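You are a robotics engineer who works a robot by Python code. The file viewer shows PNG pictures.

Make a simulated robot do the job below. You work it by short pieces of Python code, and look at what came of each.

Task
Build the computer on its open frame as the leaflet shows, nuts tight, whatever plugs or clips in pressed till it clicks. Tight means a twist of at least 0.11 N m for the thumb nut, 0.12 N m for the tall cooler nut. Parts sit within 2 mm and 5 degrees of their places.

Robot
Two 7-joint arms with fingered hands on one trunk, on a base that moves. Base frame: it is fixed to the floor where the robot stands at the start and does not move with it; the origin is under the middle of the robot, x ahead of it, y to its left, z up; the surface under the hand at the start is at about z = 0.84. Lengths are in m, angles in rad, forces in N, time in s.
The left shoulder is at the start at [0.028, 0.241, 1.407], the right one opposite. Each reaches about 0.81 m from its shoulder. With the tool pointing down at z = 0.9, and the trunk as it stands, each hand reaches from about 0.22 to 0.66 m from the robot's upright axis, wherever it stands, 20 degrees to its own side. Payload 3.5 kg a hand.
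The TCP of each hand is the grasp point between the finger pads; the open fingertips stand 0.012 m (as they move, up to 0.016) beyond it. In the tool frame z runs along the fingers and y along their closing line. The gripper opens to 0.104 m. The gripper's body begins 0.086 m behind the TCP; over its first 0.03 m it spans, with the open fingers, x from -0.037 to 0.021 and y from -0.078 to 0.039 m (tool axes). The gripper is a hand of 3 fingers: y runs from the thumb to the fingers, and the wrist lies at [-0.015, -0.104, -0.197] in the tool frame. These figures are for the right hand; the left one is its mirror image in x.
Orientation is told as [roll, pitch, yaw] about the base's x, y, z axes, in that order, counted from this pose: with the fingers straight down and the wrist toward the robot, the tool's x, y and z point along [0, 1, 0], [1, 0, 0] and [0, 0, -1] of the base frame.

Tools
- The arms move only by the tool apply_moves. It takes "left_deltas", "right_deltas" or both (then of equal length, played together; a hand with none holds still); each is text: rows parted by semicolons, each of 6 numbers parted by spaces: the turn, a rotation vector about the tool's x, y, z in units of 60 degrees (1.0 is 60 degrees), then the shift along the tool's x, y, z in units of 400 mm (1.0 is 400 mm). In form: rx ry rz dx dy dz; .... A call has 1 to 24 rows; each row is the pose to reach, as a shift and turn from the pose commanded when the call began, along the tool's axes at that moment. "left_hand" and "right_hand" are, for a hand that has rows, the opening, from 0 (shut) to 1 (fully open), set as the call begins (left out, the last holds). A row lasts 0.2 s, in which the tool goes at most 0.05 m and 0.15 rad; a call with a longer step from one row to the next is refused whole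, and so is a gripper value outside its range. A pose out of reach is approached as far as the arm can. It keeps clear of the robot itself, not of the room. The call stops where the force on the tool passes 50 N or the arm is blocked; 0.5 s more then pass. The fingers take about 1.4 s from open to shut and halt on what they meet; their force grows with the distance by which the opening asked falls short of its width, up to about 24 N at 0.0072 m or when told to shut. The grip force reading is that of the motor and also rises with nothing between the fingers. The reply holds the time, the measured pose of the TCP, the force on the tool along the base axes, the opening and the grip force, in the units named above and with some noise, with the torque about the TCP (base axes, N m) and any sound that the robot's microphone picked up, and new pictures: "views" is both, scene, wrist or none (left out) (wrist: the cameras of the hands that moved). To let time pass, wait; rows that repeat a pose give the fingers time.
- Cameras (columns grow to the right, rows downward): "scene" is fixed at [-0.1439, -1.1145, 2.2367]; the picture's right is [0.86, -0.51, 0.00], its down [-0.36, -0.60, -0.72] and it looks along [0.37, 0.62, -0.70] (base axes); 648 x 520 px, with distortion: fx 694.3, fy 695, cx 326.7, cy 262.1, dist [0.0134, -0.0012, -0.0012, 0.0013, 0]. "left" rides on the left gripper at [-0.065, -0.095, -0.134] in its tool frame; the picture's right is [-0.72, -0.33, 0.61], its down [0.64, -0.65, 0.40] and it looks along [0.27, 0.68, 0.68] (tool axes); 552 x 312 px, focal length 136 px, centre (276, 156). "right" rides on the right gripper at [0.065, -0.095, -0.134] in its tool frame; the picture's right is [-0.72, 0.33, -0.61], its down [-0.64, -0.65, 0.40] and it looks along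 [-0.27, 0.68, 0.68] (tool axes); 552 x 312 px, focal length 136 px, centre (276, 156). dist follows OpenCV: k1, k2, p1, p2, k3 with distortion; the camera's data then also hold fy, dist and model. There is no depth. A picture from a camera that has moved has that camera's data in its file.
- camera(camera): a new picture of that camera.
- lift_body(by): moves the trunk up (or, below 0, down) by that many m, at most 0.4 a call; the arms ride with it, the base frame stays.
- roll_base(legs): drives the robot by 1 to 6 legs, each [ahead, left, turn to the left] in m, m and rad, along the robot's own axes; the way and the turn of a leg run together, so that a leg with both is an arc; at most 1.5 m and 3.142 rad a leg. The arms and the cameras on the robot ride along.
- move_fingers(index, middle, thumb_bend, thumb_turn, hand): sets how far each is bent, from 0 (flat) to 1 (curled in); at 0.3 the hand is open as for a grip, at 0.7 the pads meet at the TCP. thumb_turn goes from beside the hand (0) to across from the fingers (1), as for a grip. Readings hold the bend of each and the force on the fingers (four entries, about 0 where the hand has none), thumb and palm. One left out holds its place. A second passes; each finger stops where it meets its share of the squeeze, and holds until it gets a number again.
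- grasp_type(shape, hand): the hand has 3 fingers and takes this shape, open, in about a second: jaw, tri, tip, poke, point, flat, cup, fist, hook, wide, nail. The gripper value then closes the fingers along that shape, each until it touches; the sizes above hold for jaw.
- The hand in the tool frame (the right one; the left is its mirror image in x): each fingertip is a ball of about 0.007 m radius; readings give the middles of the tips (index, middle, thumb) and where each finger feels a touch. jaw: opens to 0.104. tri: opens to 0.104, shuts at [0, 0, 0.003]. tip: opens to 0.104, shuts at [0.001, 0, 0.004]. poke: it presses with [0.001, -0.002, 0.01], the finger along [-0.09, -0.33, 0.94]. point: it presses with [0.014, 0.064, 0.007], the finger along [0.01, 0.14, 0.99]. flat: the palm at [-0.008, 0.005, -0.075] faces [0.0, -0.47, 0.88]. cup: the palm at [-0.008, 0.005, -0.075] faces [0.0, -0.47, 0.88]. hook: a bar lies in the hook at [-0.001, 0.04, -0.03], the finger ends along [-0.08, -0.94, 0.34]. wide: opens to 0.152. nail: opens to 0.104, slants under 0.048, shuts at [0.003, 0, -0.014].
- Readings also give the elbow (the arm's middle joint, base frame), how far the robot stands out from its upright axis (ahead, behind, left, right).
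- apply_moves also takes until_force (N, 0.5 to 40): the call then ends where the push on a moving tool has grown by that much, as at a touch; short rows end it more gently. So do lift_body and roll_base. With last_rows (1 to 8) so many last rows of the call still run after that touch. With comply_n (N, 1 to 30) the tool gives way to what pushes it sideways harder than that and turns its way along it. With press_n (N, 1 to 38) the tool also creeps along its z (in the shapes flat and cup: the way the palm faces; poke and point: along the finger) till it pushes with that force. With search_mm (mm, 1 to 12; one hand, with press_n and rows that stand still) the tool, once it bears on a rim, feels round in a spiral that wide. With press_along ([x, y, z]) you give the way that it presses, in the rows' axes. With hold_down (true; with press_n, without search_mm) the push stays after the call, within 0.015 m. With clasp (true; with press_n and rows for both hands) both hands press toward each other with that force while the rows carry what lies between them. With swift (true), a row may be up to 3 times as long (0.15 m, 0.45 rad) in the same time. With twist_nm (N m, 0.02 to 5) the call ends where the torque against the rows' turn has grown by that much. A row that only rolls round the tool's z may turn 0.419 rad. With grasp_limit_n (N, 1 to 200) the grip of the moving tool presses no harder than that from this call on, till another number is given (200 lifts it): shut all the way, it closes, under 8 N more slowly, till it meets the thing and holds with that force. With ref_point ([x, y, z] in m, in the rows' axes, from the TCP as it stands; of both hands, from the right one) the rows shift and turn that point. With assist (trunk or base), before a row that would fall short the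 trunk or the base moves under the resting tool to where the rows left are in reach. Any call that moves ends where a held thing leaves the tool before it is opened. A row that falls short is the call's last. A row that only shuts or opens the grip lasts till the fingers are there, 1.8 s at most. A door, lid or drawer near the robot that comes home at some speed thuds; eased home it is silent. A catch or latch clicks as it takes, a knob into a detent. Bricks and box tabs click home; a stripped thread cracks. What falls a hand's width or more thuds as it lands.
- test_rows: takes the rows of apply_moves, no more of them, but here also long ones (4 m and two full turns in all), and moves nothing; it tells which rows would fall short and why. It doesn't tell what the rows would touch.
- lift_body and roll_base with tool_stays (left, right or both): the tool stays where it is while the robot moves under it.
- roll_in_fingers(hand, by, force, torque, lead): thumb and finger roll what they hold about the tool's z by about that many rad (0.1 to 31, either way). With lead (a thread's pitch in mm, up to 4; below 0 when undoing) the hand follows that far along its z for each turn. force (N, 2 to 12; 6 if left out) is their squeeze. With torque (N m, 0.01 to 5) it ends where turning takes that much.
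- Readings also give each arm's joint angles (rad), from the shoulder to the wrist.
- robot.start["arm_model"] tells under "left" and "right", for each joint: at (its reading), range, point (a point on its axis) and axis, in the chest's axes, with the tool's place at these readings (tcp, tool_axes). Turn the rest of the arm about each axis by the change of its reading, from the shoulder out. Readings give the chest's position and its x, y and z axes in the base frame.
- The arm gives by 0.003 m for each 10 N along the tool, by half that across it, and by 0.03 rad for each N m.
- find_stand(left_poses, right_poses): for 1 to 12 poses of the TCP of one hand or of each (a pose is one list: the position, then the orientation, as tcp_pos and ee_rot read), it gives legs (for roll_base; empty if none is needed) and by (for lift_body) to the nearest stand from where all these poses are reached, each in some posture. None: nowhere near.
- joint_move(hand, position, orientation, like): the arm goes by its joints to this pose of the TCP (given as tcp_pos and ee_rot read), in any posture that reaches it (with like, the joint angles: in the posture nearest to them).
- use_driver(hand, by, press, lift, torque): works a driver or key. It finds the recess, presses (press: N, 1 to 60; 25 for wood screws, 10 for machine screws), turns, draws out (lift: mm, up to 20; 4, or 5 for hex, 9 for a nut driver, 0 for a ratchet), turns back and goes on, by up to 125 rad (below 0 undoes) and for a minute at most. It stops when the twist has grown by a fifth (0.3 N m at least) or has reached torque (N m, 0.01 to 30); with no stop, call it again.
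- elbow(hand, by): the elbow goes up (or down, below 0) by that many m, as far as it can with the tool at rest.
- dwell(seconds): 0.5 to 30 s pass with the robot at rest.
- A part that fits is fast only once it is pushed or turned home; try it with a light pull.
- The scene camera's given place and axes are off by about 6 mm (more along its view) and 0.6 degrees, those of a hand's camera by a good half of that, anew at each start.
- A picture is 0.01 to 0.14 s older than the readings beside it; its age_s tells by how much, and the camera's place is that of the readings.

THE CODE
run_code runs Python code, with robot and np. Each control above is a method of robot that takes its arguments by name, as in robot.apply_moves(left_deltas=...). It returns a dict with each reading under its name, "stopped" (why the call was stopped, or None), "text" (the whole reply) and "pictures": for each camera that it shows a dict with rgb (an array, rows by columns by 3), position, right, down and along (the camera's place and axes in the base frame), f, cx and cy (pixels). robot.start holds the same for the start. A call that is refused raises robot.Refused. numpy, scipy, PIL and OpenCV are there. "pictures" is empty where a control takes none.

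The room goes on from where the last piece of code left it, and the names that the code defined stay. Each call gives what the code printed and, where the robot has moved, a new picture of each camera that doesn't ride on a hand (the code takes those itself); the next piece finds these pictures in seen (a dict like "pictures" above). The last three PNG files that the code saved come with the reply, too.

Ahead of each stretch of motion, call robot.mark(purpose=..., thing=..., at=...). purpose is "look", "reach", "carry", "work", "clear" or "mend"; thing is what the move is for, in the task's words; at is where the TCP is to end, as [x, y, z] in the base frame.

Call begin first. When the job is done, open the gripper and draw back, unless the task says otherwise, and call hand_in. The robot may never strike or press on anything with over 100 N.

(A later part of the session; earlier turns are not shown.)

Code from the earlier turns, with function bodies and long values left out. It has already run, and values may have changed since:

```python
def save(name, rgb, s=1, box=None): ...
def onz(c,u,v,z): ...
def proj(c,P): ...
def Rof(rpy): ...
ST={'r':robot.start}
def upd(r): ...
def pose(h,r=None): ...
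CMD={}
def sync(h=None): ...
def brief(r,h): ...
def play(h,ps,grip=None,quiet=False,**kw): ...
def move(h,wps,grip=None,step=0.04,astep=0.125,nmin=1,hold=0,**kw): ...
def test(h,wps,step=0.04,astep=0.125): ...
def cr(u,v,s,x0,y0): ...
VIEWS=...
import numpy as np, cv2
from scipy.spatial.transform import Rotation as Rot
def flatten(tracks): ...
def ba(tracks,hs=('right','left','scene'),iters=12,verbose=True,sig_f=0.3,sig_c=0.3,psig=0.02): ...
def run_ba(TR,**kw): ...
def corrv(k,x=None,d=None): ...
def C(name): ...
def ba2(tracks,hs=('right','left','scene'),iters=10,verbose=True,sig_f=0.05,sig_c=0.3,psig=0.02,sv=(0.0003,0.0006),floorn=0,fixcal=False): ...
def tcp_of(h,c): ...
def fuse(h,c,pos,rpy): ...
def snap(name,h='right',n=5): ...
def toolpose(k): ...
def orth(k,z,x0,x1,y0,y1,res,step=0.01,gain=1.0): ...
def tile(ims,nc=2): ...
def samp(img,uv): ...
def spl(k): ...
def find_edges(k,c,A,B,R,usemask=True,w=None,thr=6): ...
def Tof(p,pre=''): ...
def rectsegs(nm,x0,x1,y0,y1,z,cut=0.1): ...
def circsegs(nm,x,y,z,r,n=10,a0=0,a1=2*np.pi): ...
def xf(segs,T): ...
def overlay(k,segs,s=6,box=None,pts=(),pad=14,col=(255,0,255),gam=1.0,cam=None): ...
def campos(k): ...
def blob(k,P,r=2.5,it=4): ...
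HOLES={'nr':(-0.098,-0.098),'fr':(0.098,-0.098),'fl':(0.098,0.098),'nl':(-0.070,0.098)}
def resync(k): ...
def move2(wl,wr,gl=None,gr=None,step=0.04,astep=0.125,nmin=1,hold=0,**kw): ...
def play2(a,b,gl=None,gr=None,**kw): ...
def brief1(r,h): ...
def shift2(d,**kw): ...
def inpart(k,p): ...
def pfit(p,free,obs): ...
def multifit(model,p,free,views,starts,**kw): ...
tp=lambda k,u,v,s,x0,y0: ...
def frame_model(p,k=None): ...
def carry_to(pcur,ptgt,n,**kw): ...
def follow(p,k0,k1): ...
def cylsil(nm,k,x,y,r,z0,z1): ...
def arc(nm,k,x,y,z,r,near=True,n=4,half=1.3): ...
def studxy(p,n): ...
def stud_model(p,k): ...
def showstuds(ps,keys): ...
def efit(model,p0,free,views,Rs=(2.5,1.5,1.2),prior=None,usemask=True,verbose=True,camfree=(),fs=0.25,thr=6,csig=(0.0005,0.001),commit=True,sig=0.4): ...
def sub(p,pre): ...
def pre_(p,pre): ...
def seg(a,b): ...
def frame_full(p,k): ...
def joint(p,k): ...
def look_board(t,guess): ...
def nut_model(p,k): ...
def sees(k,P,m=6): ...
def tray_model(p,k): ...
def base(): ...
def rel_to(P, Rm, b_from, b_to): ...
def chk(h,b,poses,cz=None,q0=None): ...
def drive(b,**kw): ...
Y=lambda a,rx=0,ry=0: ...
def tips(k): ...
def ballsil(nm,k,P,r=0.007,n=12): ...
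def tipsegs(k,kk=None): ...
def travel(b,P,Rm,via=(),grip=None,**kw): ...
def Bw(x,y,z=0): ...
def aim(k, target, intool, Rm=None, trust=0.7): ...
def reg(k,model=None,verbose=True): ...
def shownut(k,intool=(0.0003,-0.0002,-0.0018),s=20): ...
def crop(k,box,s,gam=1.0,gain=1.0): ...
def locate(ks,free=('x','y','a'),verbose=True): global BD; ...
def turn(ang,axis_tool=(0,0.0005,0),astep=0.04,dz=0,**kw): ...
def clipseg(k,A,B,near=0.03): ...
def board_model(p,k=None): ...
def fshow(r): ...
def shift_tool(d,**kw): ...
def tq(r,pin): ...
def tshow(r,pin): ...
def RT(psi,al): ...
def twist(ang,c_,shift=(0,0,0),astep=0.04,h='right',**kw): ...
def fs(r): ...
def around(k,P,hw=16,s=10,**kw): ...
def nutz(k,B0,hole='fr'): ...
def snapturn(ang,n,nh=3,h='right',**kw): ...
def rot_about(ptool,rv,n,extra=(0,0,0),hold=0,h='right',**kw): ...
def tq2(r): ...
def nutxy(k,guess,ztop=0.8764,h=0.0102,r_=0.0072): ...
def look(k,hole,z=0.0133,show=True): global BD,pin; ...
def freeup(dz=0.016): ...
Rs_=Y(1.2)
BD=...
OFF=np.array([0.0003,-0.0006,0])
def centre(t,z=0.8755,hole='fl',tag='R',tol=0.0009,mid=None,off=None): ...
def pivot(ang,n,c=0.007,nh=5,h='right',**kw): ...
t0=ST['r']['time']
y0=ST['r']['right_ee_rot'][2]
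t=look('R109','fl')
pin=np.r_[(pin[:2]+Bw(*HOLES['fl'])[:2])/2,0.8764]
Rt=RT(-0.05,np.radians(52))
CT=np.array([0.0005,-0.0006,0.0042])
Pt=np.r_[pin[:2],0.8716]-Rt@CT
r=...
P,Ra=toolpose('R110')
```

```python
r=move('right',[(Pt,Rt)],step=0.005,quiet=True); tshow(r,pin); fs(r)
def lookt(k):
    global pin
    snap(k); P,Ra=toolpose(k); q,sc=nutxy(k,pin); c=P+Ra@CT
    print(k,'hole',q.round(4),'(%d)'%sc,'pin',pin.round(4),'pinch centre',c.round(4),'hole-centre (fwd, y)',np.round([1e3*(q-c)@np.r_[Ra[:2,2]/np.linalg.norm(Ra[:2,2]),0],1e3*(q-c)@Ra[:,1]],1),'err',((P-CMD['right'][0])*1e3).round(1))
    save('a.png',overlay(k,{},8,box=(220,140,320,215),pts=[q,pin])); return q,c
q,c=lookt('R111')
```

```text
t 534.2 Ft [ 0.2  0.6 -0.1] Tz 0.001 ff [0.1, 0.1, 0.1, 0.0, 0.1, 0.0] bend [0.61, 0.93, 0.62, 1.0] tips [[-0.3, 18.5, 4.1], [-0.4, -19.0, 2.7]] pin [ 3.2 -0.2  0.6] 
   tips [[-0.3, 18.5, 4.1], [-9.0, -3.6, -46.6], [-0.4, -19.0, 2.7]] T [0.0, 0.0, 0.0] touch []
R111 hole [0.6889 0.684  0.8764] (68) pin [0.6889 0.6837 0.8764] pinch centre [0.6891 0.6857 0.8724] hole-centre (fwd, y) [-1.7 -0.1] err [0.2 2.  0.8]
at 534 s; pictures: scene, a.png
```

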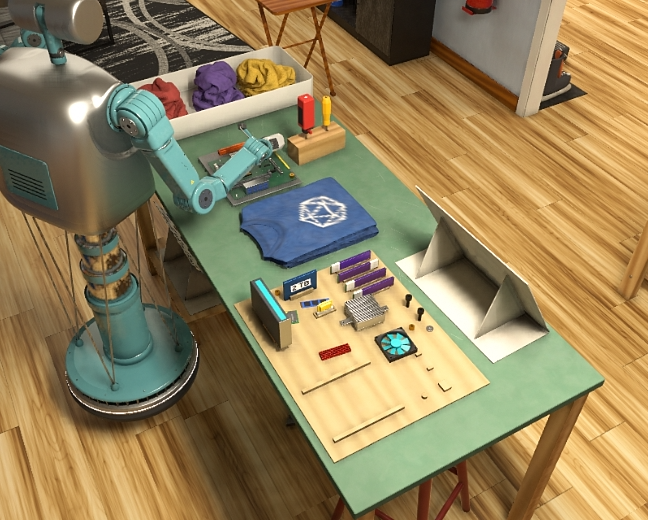

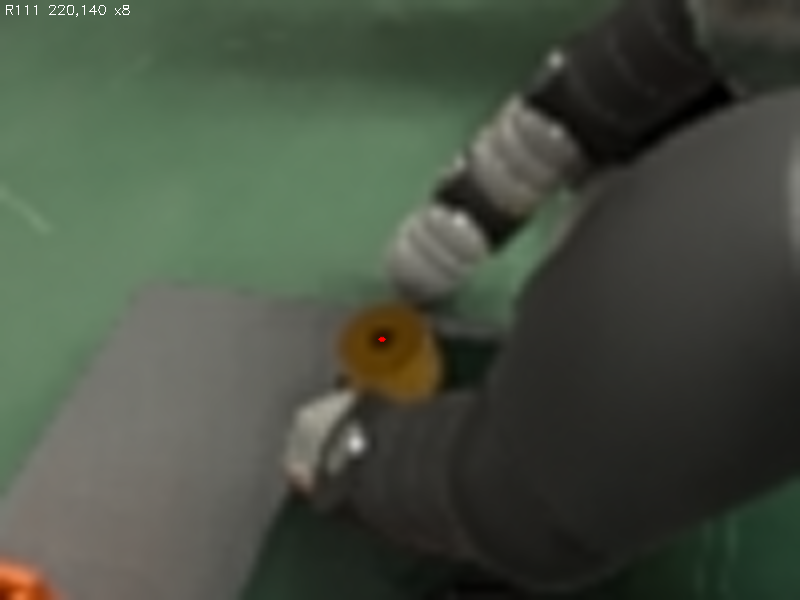

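```python
P,Rm=CMD['right']; fw=np.r_[Rm[:2,2]/np.linalg.norm(Rm[:2,2]),0]
r=move('right',[(P-0.002*fw-[0,0,0.0007],Rm)],quiet=True); q,c=lookt('R112')
robot.mark(purpose='work',thing='thumb nut',at=[float(v) for v in CMD['right'][0]])
r=move('right',[CMD['right']],grip=0,hold=4,quiet=True); tshow(r,pin); fs(r); print(r['right_mean force'],r['right_wrist_force'],r['right_finger_force'])
q,c=lookt('R113')
```

```text
R112 hole [0.689  0.6831 0.8764] (71) pin [0.6889 0.6837 0.8764] pinch centre [0.6887 0.6827 0.8718] hole-centre (fwd, y) [0.3 0.3] err [-0.1  1.   0.9]
t 536.9 Ft [ 0.2 -0.6 -0.2] Tz -0.008 ff [9.4, 0.0, 0.0, 0.0, 11.0, 0.0] bend [0.66, 1.0, 0.67, 1.0] tips [[1.3, 10.4, 3.2], [2.0, -11.7, 2.7]] pin [6.  0.2 2.8] 
   tips [[1.3, 10.4, 3.2], [-7.7, -2.9, -56.7], [2.0, -11.7, 2.7]] T [-0.01, 0.0, 0.0] touch [[1.2, 6.8, 4.3], None, [0.9, -7.2, 3.1]]
[-0.61, -0.07, 0.27] [-1.4, -0.1, -0.2] 10.7
R113 hole [0.6886 0.6836 0.8764] (42) pin [0.6889 0.6837 0.8764] pinch centre [0.6884 0.6826 0.8713] hole-centre (fwd, y) [0.9 0.1] err [-0.5  0.9  0.4]
at 537 s; pictures: scene, a.png
```

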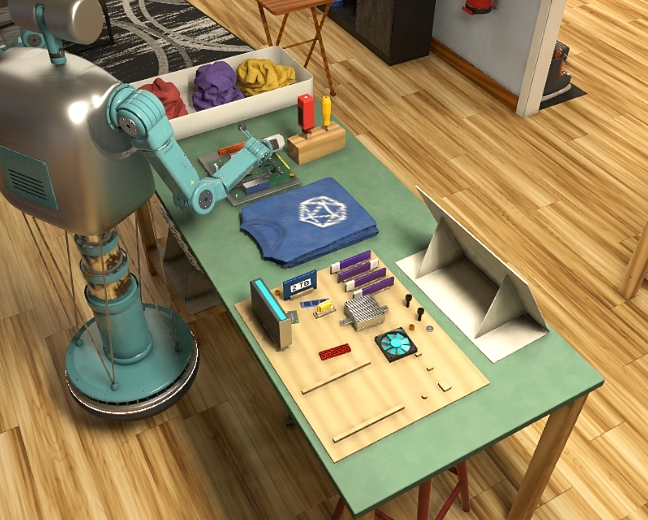

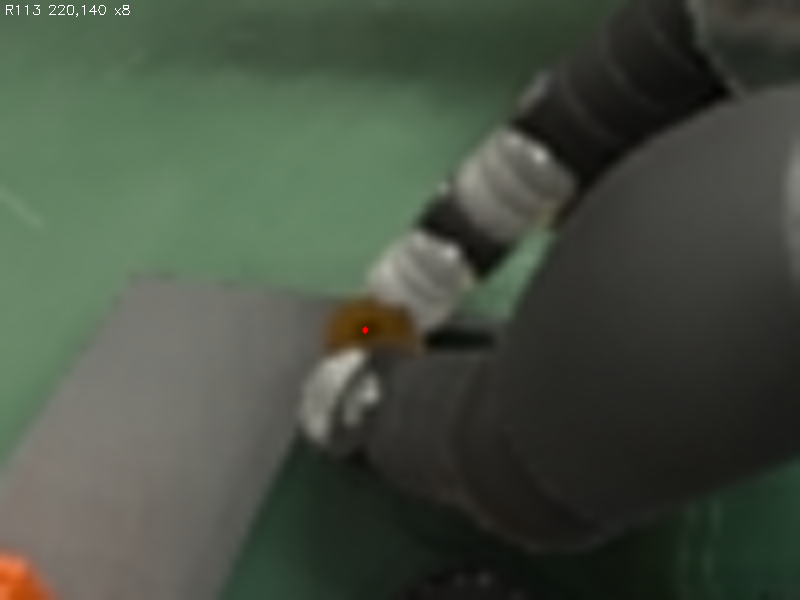

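```python
r=move('right',[CMD['right']],grip=0,hold=5,quiet=True); tshow(r,pin); fs(r); print(r['right_mean force'],r['right_wrist_force'],r['right_finger_force'])
```

```text
t 538.2 Ft [ 0.  -1.5 -0. ] Tz -0.020 ff [9.3, 0.1, 0.1, 0.0, 11.0, 0.0] bend [0.66, 1.0, 0.67, 1.0] tips [[1.3, 10.4, 3.2], [2.0, -11.7, 2.7]] pin [6.  0.2 2.8] 
   tips [[1.3, 10.4, 3.2], [-8.0, -3.1, -57.2], [2.0, -11.7, 2.7]] T [0.02, 0.0, -0.02] touch [[1.1, 7.7, 3.9], None, [1.0, -6.9, 3.4]]
[-1.45, 0.06, 0.01] [0.1, 0.3, 0.2] 10.6
at 538 s; pictures: scene
```

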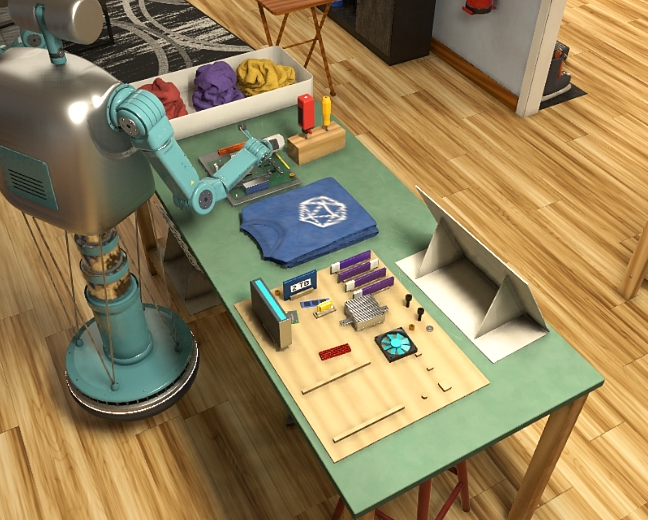

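```python
r=shift_tool([0.0005,0.0007,0.002],hold=4,quiet=True); tshow(r,pin); fs(r); print(r['right_mean force'],r['right_wrist_force'],r['right_finger_force'])
```

```text
t 539.3 Ft [-1.  -2.6 -2.9] Tz -0.012 ff [20.5, 0.0, 0.0, 0.1, 24.3, 0.0] bend [0.68, 1.0, 0.67, 1.0] tips [[0.4, 10.8, 2.7], [2.0, -11.7, 2.7]] pin [4.6 0.4 1.7] 
   tips [[0.4, 10.8, 2.7], [-8.0, -3.1, -57.2], [2.0, -11.7, 2.7]] T [-0.01, 0.01, 0.0] touch [[1.3, 6.0, 4.3], None, [0.6, -7.4, 4.9]]
[-2.69, -2.8, 1.02] [-3.3, -2.1, 0.5] 23.5
at 539 s; pictures: scene
```

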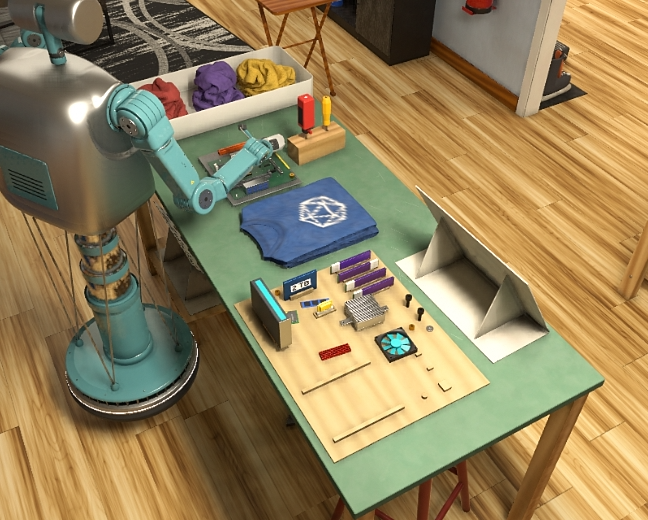

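```python
P,Rm=CMD['right']; y0=r['right_ee_rot'][2]; c_=P+Rm@np.array([0.001,-0.0006,0.0043])
r=twist(-0.3,c_,shift=(-0.0012,-0.0010,0),astep=0.05,twist_nm=0.118); tshow(r,pin); fs(r); print('turned',r['right_ee_rot'][2]-y0,r['right_wrist_force'],r['right_finger_force'])
q,c=lookt('R114')
```

```text
t 541.8 Ft [-3.  -1.7 -5.7] Tz -0.042 ff [20.1, 0.0, 0.1, 0.0, 22.8, 0.0] bend [0.68, 1.0, 0.67, 1.0] tips [[1.0, 10.4, 3.3], [1.0, -10.5, 2.7]] pin [8.  1.9 3.9] 
   tips [[1.0, 10.4, 3.3], [-8.2, -2.5, -58.5], [1.0, -10.5, 2.7]] T [-0.02, 0.01, -0.04] touch [[2.2, 6.6, 4.9], None, [0.2, -6.8, 4.1]]
turned -0.307 [-3.8, -5.3, 1.2] 24.0
R114 hole [0.6869 0.6836 0.8764] (50) pin [0.6889 0.6837 0.8764] pinch centre [0.6861 0.6806 0.8703] hole-centre (fwd, y) [ 3.1 -0.4] err [-2.2 -2.   0.3]
at 542 s; pictures: scene, a.png
```

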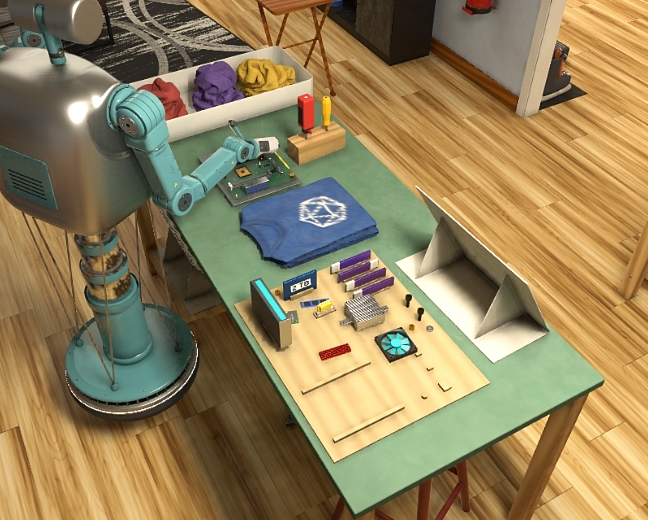

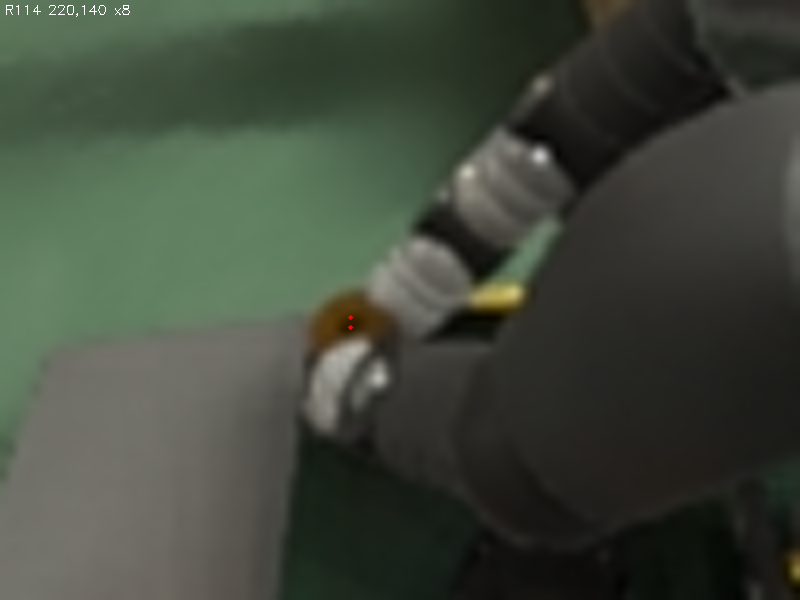

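```python
P,Rm=CMD['right']; Rs_=Y(1.2); pin=np.array([0.6880,0.6836,0.8764]); OFF=np.array([0.0002,-0.0006,0])
robot.mark(purpose='mend',thing='thumb nut',at=[float(v) for v in np.r_[pin[:2],0.876]])
r=move('right',[(P,Rm)],grip=0.2,nmin=2,quiet=True)
r=move('right',[(P+[0,0,0.014],Rm),(np.r_[pin[:2],0.890],Rs_)],astep=0.145,step=0.014,quiet=True)
t=look('R115','fl'); t=centre(t,z=0.8762,tag='R116',tol=0.0007)
```

```text
R115 board [ 0.59    0.5893 -0.0174] by board [-1.1  1.9 14.1] by hole [-1.3  2.5 14.1] (49) TCP [0.688  0.6842 0.8905] err [0.  0.6 0.5]
R116a board [ 0.5894  0.588  -0.0125] by board [ 1.  -2.3 -1.2] by hole [ 1.4 -3.4 -1.2] (49) TCP [0.6905 0.6866 0.8753] err [-0.   0.6 -0.9]
R116b board [ 0.59    0.5885 -0.0148] by board [-1.3  0.9  0.2] by hole [-1.3  0.9  0.2] (55) TCP [0.688  0.6847 0.8766] err [-0.4  0.9  0.4]
at 549 s; pictures: scene, a.png
```

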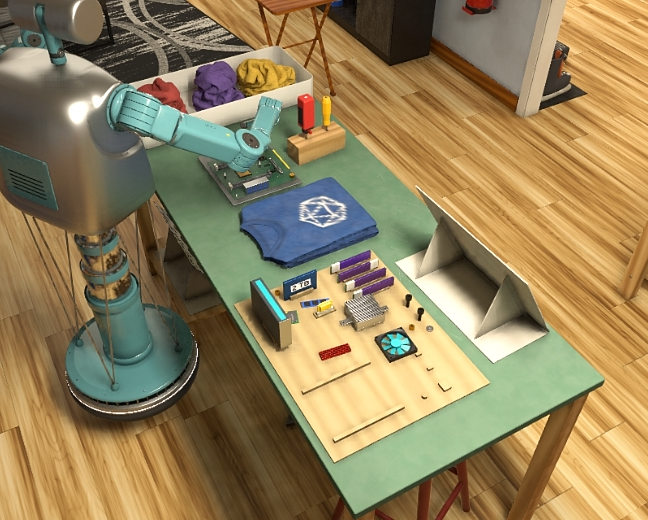

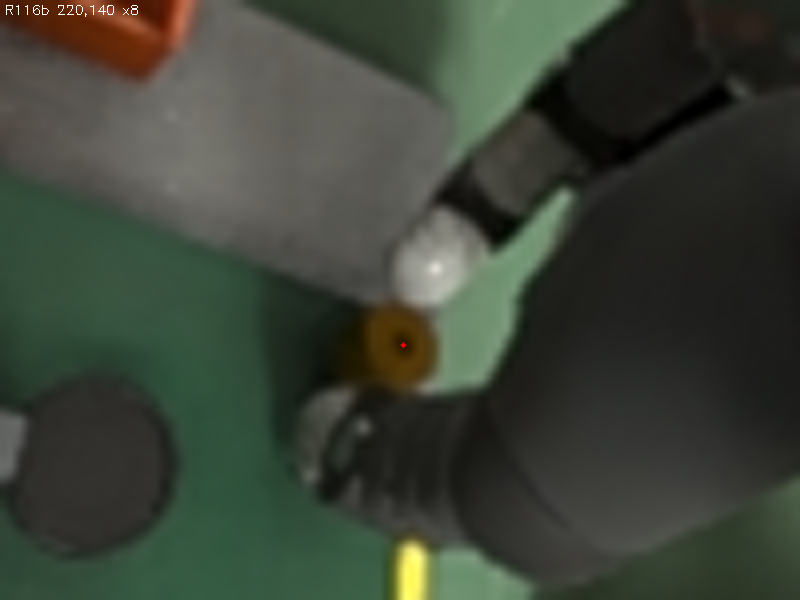

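```python
robot.mark(purpose='work',thing='thumb nut',at=[float(v) for v in CMD['right'][0]]); t0=ST['r']['time']
r=upd(robot.roll_in_fingers(hand='right',by=3,force=12,torque=0.113,lead=0.05)); brief(r,'right'); fs(r); print('dur',r['time']-t0); sync('right')
snap('R117'); BD=multifit(board_model,BD,['x','y','a'],['R117'],[dict(x=dx,y=dy,a=da) for dx in (-0.004,0,0.004) for dy in (-0.003,0,0.003) for da in (0,)],thr=4,Rs=(4,2.5,1.2))
t=look('R117','fl')
```

```text
t 556.3 stop: None | P [0.6881 0.6847 0.8758] rpy [0.002 0.002 1.2  ] F [-0.1, 0.6, 0.3] T [0.02, 0.01, -0.02] w 0.0206 gf 0.0 [0.0, 0.0, 0.0, 0.1, 0.1, 0.1]
    left_mean force : [-0.24, 0.01, -0.1]
    right_mean force : [-0.65, 0.52, 0.08]
    fingers rolled : 3.072
    strokes : 2
   tips [[0.7, 16.0, 4.3], [-7.6, -4.2, -50.4], [0.9, -17.3, 2.6]] T [0.02, 0.01, -0.02] touch []
dur 7.199999999999932
score 158.2
n 259 med px 0.177 x=0.5917(0.0) y=0.5873(0.1) a=-0.0282(0.8)
R117 board [ 0.5917  0.5873 -0.0283] by board [-4.4 -0.3 -0. ] by hole [-4.4 -0.3 -0. ] (39) TCP [0.6885 0.6843 0.8764] err [ 0.4 -0.4  0.6]
at 556 s; pictures: scene, a.png
```

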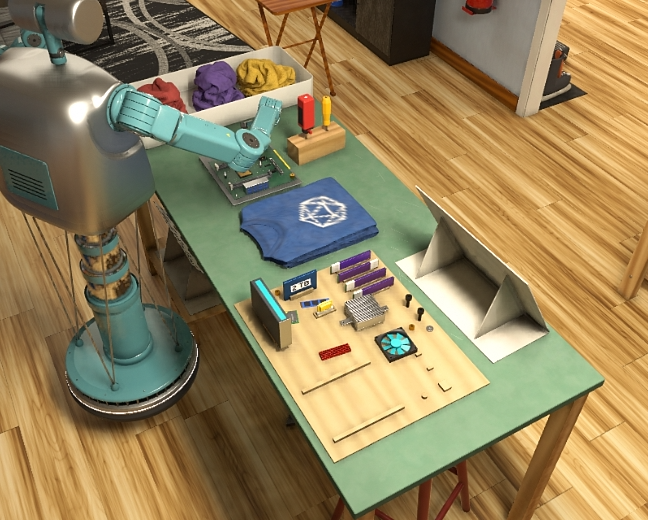

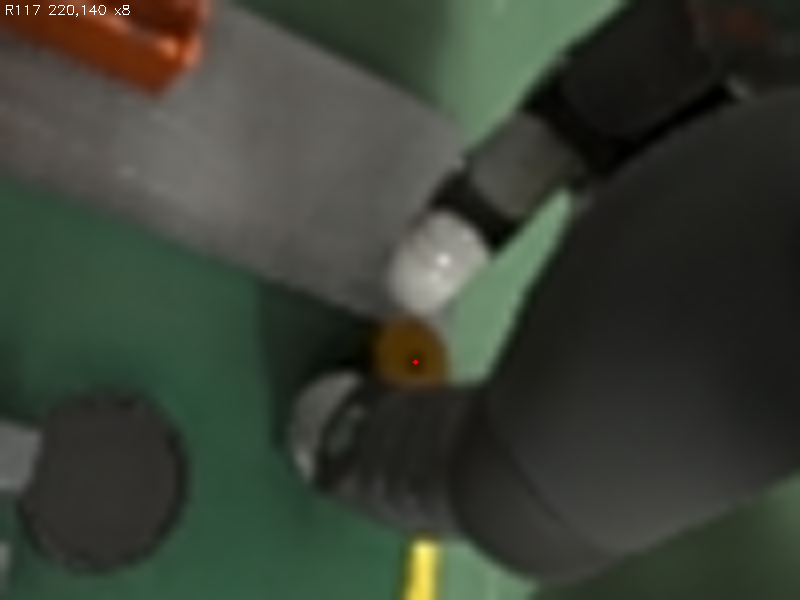

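```python
P,Rm=CMD['right']; Rs_=Y(1.2)
robot.mark(purpose='mend',thing='thumb nut',at=[float(v) for v in P+[0,0,0.03]])
r=move('right',[(P+[0,0,0.03],Rs_)],step=0.015,quiet=True)
r=upd(robot.grasp_type(shape='flat',hand='right')); fs(r); print(r['right_bend'],r['right_shape'],r['right_gripper_width'])
snap('R118'); save('a.png',VIEWS['R118'][1]['rgb'],2)
snap('L118','left'); u=proj(C('L118'),CMD['right'][0])[0]; print(u); save('b.png',VIEWS['L118'][1]['rgb'],2)
```

```text
tips [[10.8, 92.9, -20.9], [-12.1, 101.8, -15.8], [46.5, 51.7, -45.0]] T [0.03, 0.0, 0.03] touch []
[0.03, 0.03, 0.33, 0.21] flat 0.0961
[297.3645  58.633 ]
at 558 s; pictures: scene, a.png, b.png
```

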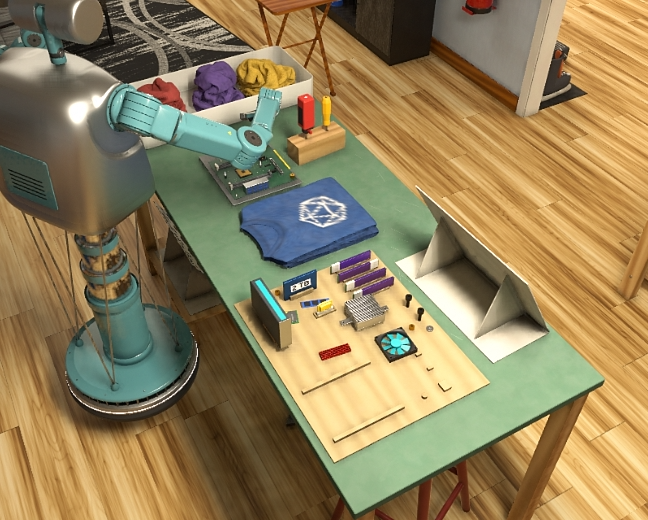

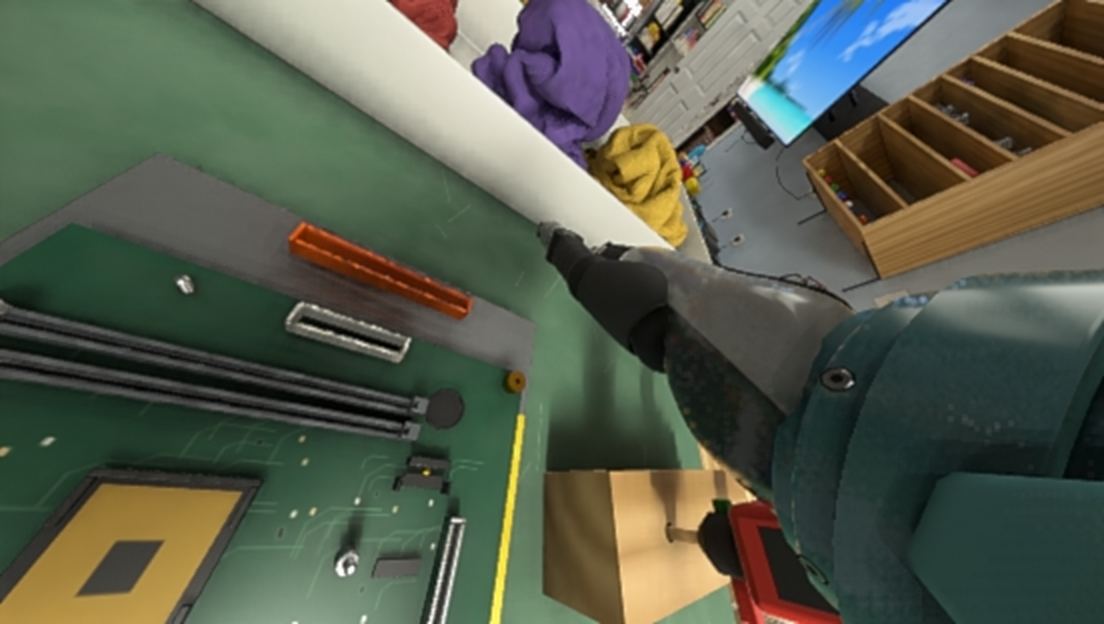

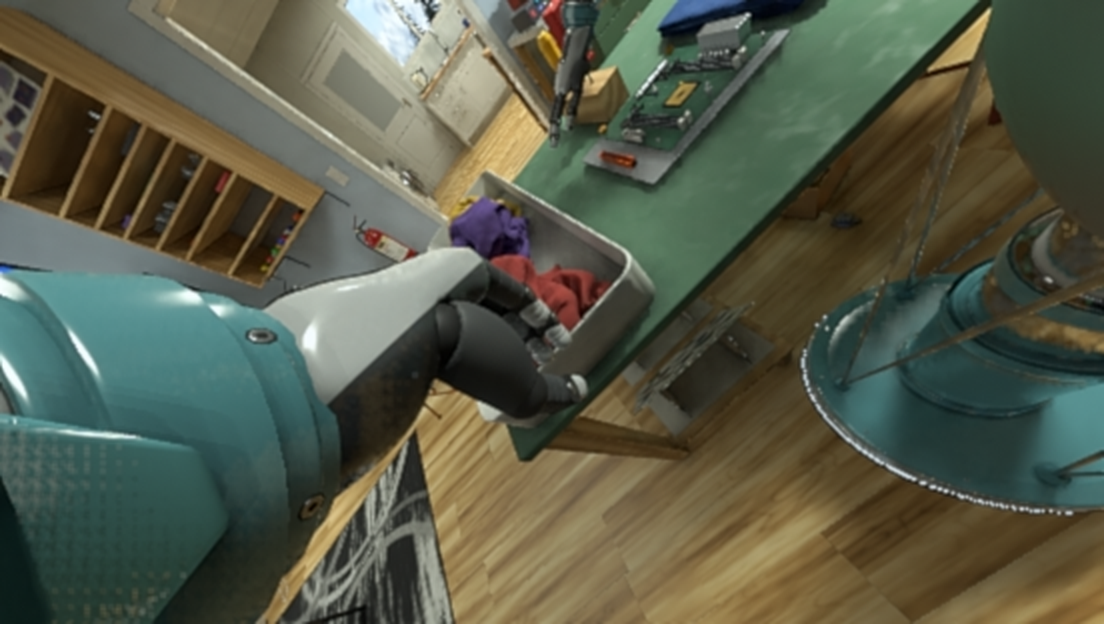

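```python
pin=Bw(*HOLES['fl'],0.0133); Rs_=Y(1.2); OFF=np.array([0.0003,-0.0006,0])
r=upd(robot.grasp_type(shape='tip',hand='right'))
r=move('right',[(np.r_[pin[:2],0.890]-Rs_@OFF,Rs_)],grip=0.19,nmin=5,quiet=True)
t1=look('R119','fl',show=False); p1=pin.copy()
r=move('right',[(np.r_[(CMD['right'][0]+0.6*Rs_@np.r_[t1[:2]-OFF[:2],0])[:2],0.8762],Rs_)],step=0.007,quiet=True)
t=look('R120','fl'); print(p1,pin); fs(r)
```

```text
R119 board [ 0.5912  0.5869 -0.0318] by board [ 0.3 -1.8 15. ] by hole [ 0.5 -1.5 15. ] (52) TCP [0.6932 0.6833 0.8915] err [0.3 0.3 1.5]
R120 board [ 0.5902  0.5873 -0.0303] by board [ 0.5 -0.5  0.2] by hole [ 1.  -0.5  0.2] (51) TCP [0.6918 0.6825 0.8766] err [-0.9  0.1  0.4]
[0.6922 0.682  0.8764] [0.6907 0.6825 0.8764]
   tips [[0.6, 15.5, 3.8], [-9.1, -4.3, -46.7], [-0.4, -17.6, 3.2]] T [-0.01, 0.0, -0.01] touch []
at 561 s; pictures: scene, a.png
```

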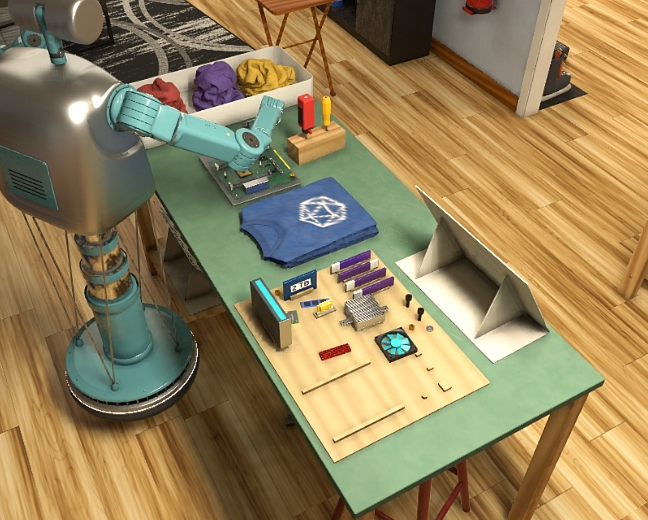

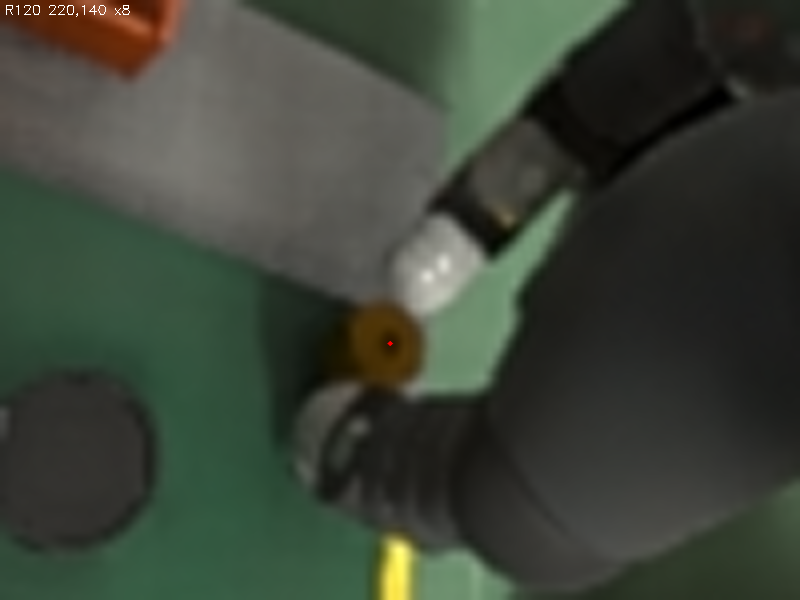

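```python
def st(r,tag=''):
    Rm=Rof(r['right_ee_rot']); F=Rm.T@np.array(r.get('right_mean force',r['right_wrist_force'])); tp=np.array(r['right_fingertips'])*1e3; tc=r.get('right_touch') or [None]*3
    f=lambda t:None if t is None else (np.array(t)*1e3).round(1).tolist()
    print(tag,'t %.1f yaw %.3f'%(r['time'],r['right_ee_rot'][2]),'F',F.round(1),'Tz %.2f'%r['right_ft_torque'][2],'N',r['right_finger forces'][0],r['right_finger forces'][4],'gf',r['right_finger_force'],'tipx %.1f %.1f'%(tp[0,0],tp[2,0]),'touch',f(tc[0]),f(tc[2]),'nut',(Rm.T@(pin-np.array(r['right_tcp_pos']))*1e3).round(1),(r['stopped'] or '')[:50]); return F
robot.mark(purpose='work',thing='thumb nut',at=[float(v) for v in CMD['right'][0]])
r=move('right',[CMD['right']],grip=0,hold=3,grasp_limit_n=200,quiet=True); F=st(r)
for i in range(3):
    if min(r['right_finger forces'][0],r['right_finger forces'][4])>=20: break
    r=shift_tool([0,0,0.0012],hold=3,quiet=True); F=st(r)
```

```text
t 563.1 yaw 1.200 F [ 0.4  0.4 -0.1] Tz 0.07 N 22.5 22.6 gf 24.4 tipx 2.3 -1.6 touch [0.9, 6.3, 4.1] [-0.9, -7.6, 2.0] nut [ 2.  -0.3 -1.1]
at 563 s; pictures: scene
```

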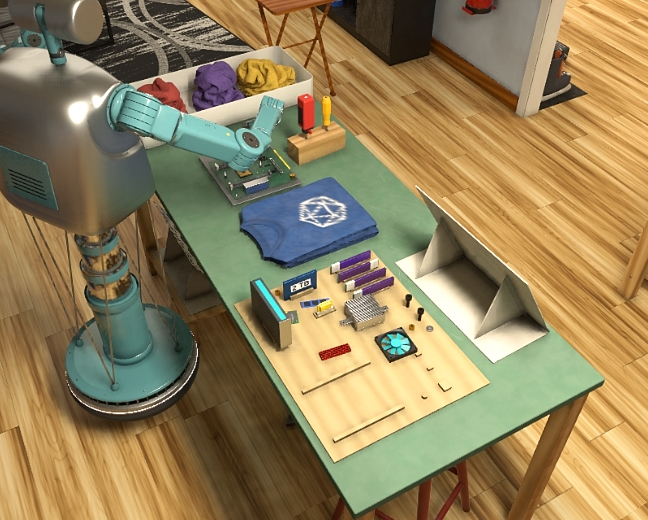

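```python
def avgT(n=2,show=True):
    Ts=[ST['r']['right_ft_torque'][2]]
    for i in range(n):
        r=upd(robot.dwell(seconds=0.5)); Ts.append(r['right_ft_torque'][2])
    F=st(r,'   '); print('      T',Ts,'mean %.3f'%np.mean(Ts)); return np.mean(Ts),F
T,F=avgT(1)
for i in range(3):
    P,Rm=CMD['right']; sh=Rm@np.r_[0.0004*F[:2],0]
    r=twist(-0.1,P+Rm@np.array([0,-0.0005,0]),shift=sh,astep=0.1); st(r)
    T,F=avgT(1)
    if abs(F[0])>3.5 or T>0.135 or r['right_finger forces'][0]<15: break
```

```text
t 563.6 yaw 1.201 F [ 0.8 -0.1  0.3] Tz 0.06 N 22.6 22.5 gf 23.9 tipx 2.3 -1.6 touch [1.4, 5.7, 3.4] [0.8, -8.4, 1.7] nut [ 2.  -0.3 -1.1] 
      T [0.07, 0.06] mean 0.065
 t 564.2 yaw 1.104 F [ 0.7 -0.4 -0.3] Tz 0.10 N 22.6 22.9 gf 24.2 tipx 2.3 -1.7 touch [-0.3, 7.2, 4.2] [-0.5, -7.6, 2.2] nut [ 1.6 -0.5 -1.1] 
    t 564.7 yaw 1.104 F [-0.1 -0.3 -0.2] Tz 0.08 N 23.3 23.1 gf 24.1 tipx 2.3 -1.0 touch [0.8, 5.6, 4.1] [1.0, -8.1, 1.9] nut [ 2.4 -0.5 -1.1] 
      T [0.1, 0.08] mean 0.090
 t 565.3 yaw 0.998 F [-7.2 -0.6  0.3] Tz 0.06 N 20.1 21.1 gf 24.0 tipx 2.1 0.0 touch [1.6, 6.1, 3.6] [3.3, -8.3, 2.1] nut [ 4.7 -1.3  0.5] 
    t 565.8 yaw 0.997 F [-6.2  0.5  0.4] Tz 0.04 N 20.3 21.2 gf 23.7 tipx 2.1 0.0 touch [1.6, 5.6, 3.8] [3.1, -8.1, 2.2] nut [ 4.7 -1.3  0.4] 
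      T [0.06, 0.04] mean 0.050
at 566 s; pictures: scene
```

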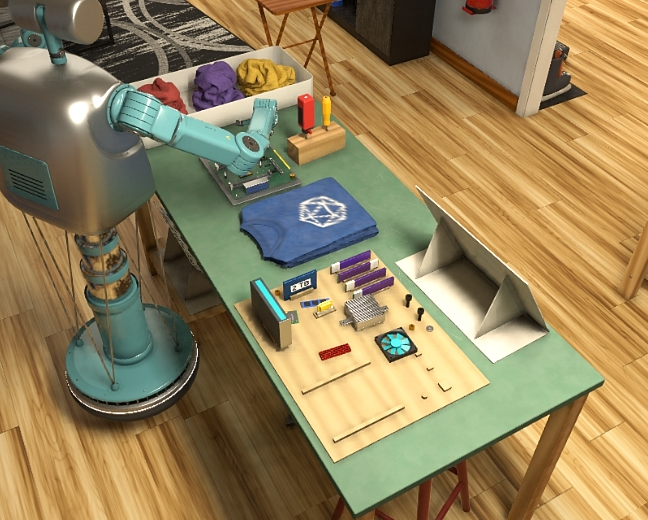

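```python
P,Rm=CMD['right']
r=move('right',[(P,Rm)],grip=0.18,nmin=2,quiet=True)
r=move('right',[(P+Rs_@np.array([0.0017,0,0]),Rs_)],astep=0.1,quiet=True)
t=look('R121','fl'); OFF=np.array([-0.0011,-0.0006,0])
if abs(t[0]-OFF[0])>0.0008:
    r=shift_tool([0.8*(t[0]-OFF[0]),0.5*(t[1]-OFF[1]),0],quiet=True); t=look('R122','fl')
r=move('right',[CMD['right']],grip=0,hold=3,quiet=True); F=st(r)
for i in range(3):
    if min(r['right_finger forces'][0],r['right_finger forces'][4])>=19: break
    r=shift_tool([0,0,0.0012],hold=3,quiet=True); F=st(r)
T,F=avgT(1)
```

```text
R121 board [ 0.5899  0.5895 -0.0172] by board [1.9 1.3 0.9] by hole [1.9 1.3 0.9] (52) TCP [0.6909 0.6838 0.8773] err [0.1 0.8 1.1]
R122 board [ 0.5901  0.5887 -0.0186] by board [-0.9  0.4  0.8] by hole [-0.4  0.5  0.8] (61) TCP [0.6889 0.6848 0.8772] err [0. 0. 1.]
 t 571.0 yaw 1.199 F [ 2.2  1.  -0.1] Tz -0.02 N 21.3 19.9 gf 24.2 tipx 1.7 2.4 touch [0.0, 6.7, 3.6] [-0.5, -6.5, 2.5] nut [-2.3 -0.4  0.5] 
    t 571.5 yaw 1.199 F [4.1 1.5 0.1] Tz -0.02 N 21.2 19.9 gf 23.7 tipx 1.7 2.4 touch [0.7, 5.5, 4.4] [-0.5, -6.3, 2.5] nut [-2.3 -0.4  0.5] 
      T [-0.02, -0.02] mean -0.020
at 572 s; pictures: scene, a.png
```

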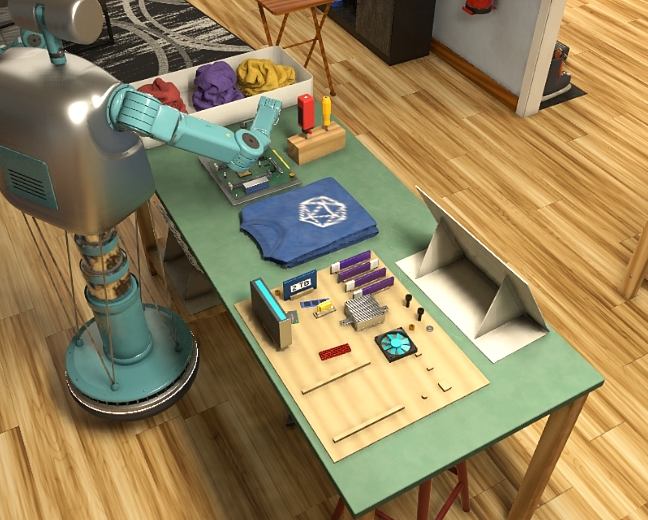

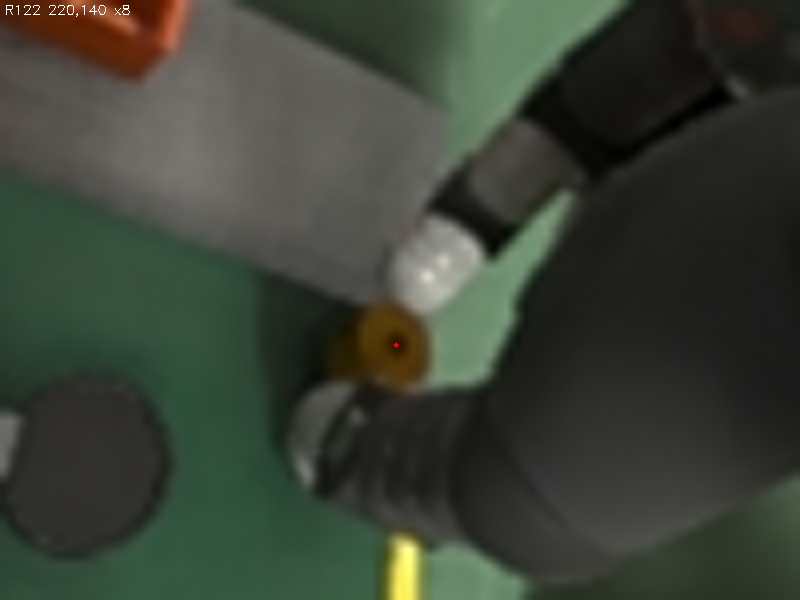

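```python
P,Rm=CMD['right']
robot.mark(purpose='mend',thing='thumb nut',at=[float(v) for v in P+[0,0,0.012]])
r=move('right',[(P,Rm)],grip=0.2,nmin=2,quiet=True)
r=move('right',[(P+[0,0,0.028],Rm)],step=0.014,quiet=True)
r=upd(robot.grasp_type(shape='poke',hand='right')); fs(r); print(r['right_bend'])
t=look('R123','fl'); save('b.png',VIEWS['R123'][1]['rgb'],2)
```

```text
tips [[1.3, 6.4, 4.5], [-9.1, -3.1, -43.9], [11.5, 1.5, -37.0]] T [0.02, 0.03, -0.03] touch []
[0.66, 0.91, 1.0, 0.92]
R123 board [ 0.5915  0.5885 -0.0268] by board [-2.9 -0.2 29.3] by hole [-3.1  0.4 29.3] (84) TCP [0.6894 0.685  0.9057] err [0.5 0.2 1.5]
at 576 s; pictures: scene, a.png, b.png
```

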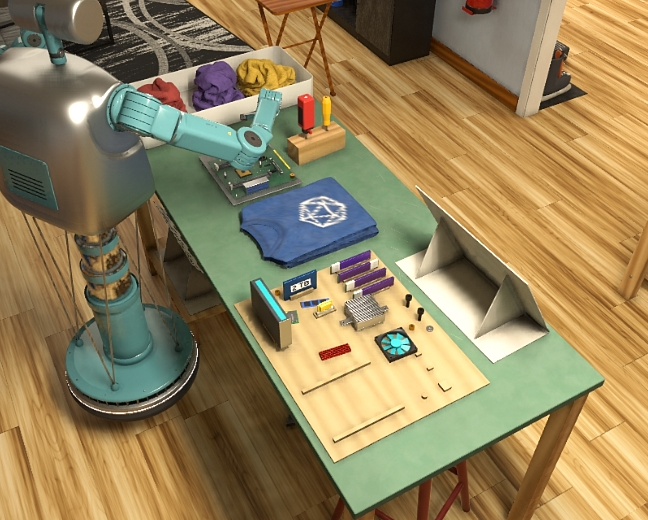

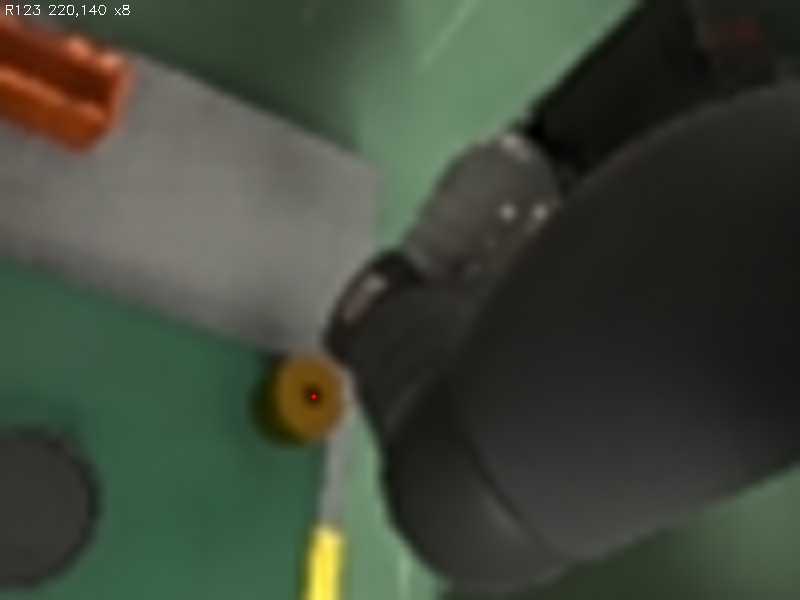

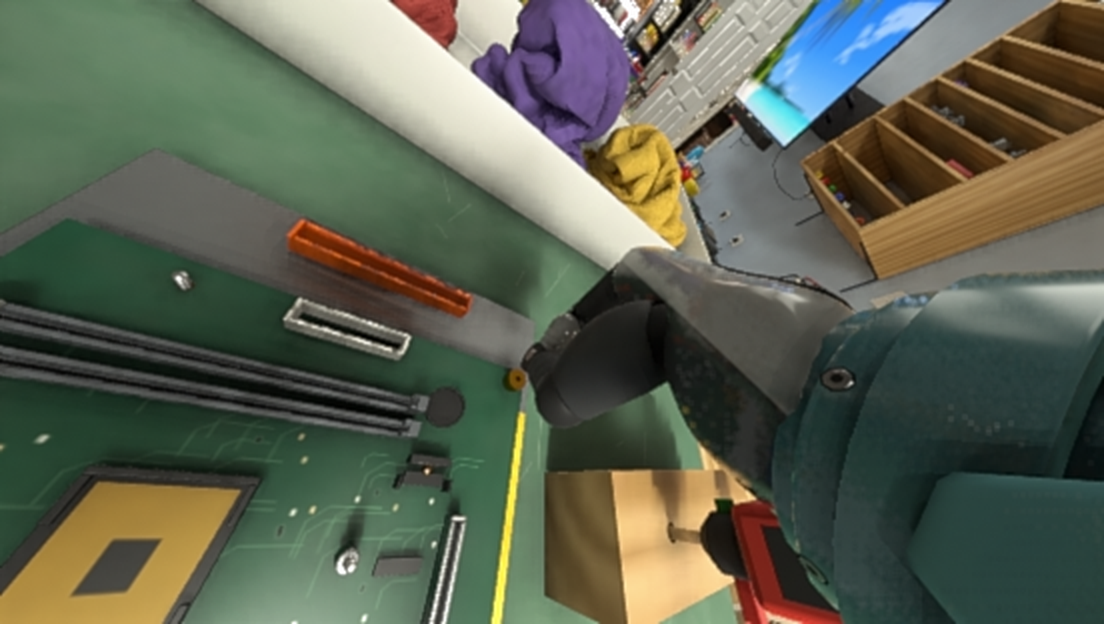

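```python
pin=np.r_[(pin[:2]+Bw(*HOLES['fl'])[:2])/2,0.8764]
def ringpt(Rm,tipc,rho=0.0068,back=0.0008):
    xh=np.r_[Rm[:2,0]/np.linalg.norm(Rm[:2,0]),0]; yh=np.r_[Rm[:2,1]/np.linalg.norm(Rm[:2,1]),0]
    return pin-rho*xh+back*yh+[0,0,0.0075]-Rm@tipc
def pk(r,tag=''):
    P,Rm=pose('right'); F=np.array(r.get('right_mean force',r['right_wrist_force'])); Fi=np.array(r['right_wrist_force']); tc=(r.get('right_touch') or [None])[0]; tp=np.array(r['right_fingertips'][0])
    s='%s t %.1f F(tool) %s now %s N %.1f tip %s'%(tag,r['time'],(Rm.T@F).round(1),(Rm.T@Fi).round(1),r['right_finger forces'][0],(tp*1e3).round(1))
    if tc is not None:
        c=P+Rm@np.array(tc)-pin; s+=' touch-tip %s contact %s twist %.3f ratio %.2f'%(((np.array(tc)-tp)*1e3).round(1),(Rm.T@c*1e3).round(1),np.cross(c,F)[2],np.linalg.norm(F[:2])/max(F[2],1e-3))
    print(s,(r['stopped'] or '')[:60]); return Rm.T@F
Pq=ringpt(Rs_,np.array([0.0013,0.002,0.004]))
r=move('right',[(Pq+[0,0,0.007],Rs_)],nmin=3,quiet=True); fs(r)
Pq=ringpt(Rs_,np.array(r['right_fingertips'][0]))
t=look('R124','fl'); e=toolpose('R124')[0]-CMD['right'][0]; Pq=ringpt(Rs_,np.array(r['right_fingertips'][0]))-0.6*np.r_[e[:2],0]
robot.mark(purpose='work',thing='thumb nut',at=[float(v) for v in Pq])
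r=move('right',[(Pq+[0,0,0.003],Rs_),(Pq-[0,0,0.005],Rs_)],step=0.003,hold=2,quiet=True); pk(r)
```

```text
tips [[1.1, 0.0, 3.3], [-8.3, -4.5, -47.7], [6.1, -3.3, -40.7]] T [0.01, 0.02, -0.03] touch []
R124 board [ 0.5915  0.5875 -0.0259] by board [ 8.7  0.7 19.5] by hole [ 8.9  1.  19.5] (80) TCP [0.6999 0.6791 0.896 ] err [ 0.4 -1.   1.1]
 t 578.9 F(tool) [-0.4  0.6 -5.3] now [-1.5  0.6 -4.8] N 5.3 tip [ 1.7 -0.2  2.3] touch-tip [2.9 3.5 8.5] contact [-2.3  6.3  0.8] twist -0.001 ratio 0.13
at 579 s; pictures: scene, a.png
```

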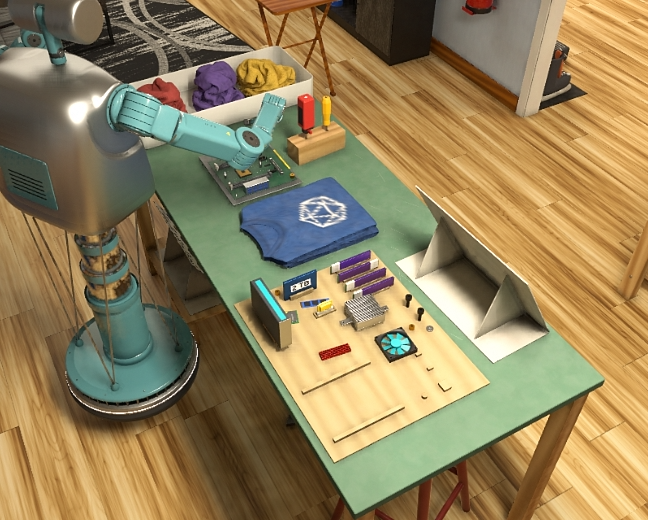

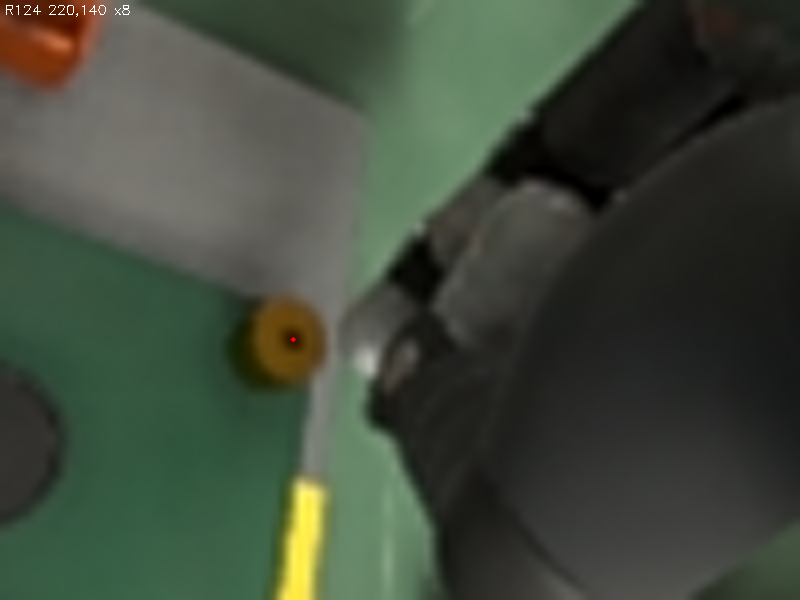

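```python
r=shift_tool([0,0,0.014],nmin=2,hold=2,quiet=True); F=pk(r)
for i in range(2):
    r=shift_tool([-0.0038,-0.0014,0],nmin=2,hold=2,quiet=True); F=pk(r)
    if -F[2]<15: break
```

```text
t 580.2 F(tool) [  1.6   2.1 -23.8] now [  1.9   1.2 -25.4] N 24.3 tip [ 2.6 -3.8  2. ] touch-tip [2.9 3.1 7.4] contact [-2.8  6.4  0.9] twist 0.014 ratio 0.09 
 t 581.5 F(tool) [  8.1  -1.  -24.9] now [  7.2  -2.2 -25.1] N 25.0 tip [ 3.4 -1.8  1.5] touch-tip [1.2 1.9 8.1] contact [-4.1  4.3  0.3] twist 0.027 ratio 0.32 
 t 582.9 F(tool) [ 4.  -0.6 -9.9] now [-2.   2.  -0.2] N 2.5 tip [ 0.9 10.1  5.9] touch-tip [ 4.1 -1.9  3.1] contact [-9.5  6.8 14.2] twist 0.021 ratio 0.42
at 583 s; pictures: scene
```

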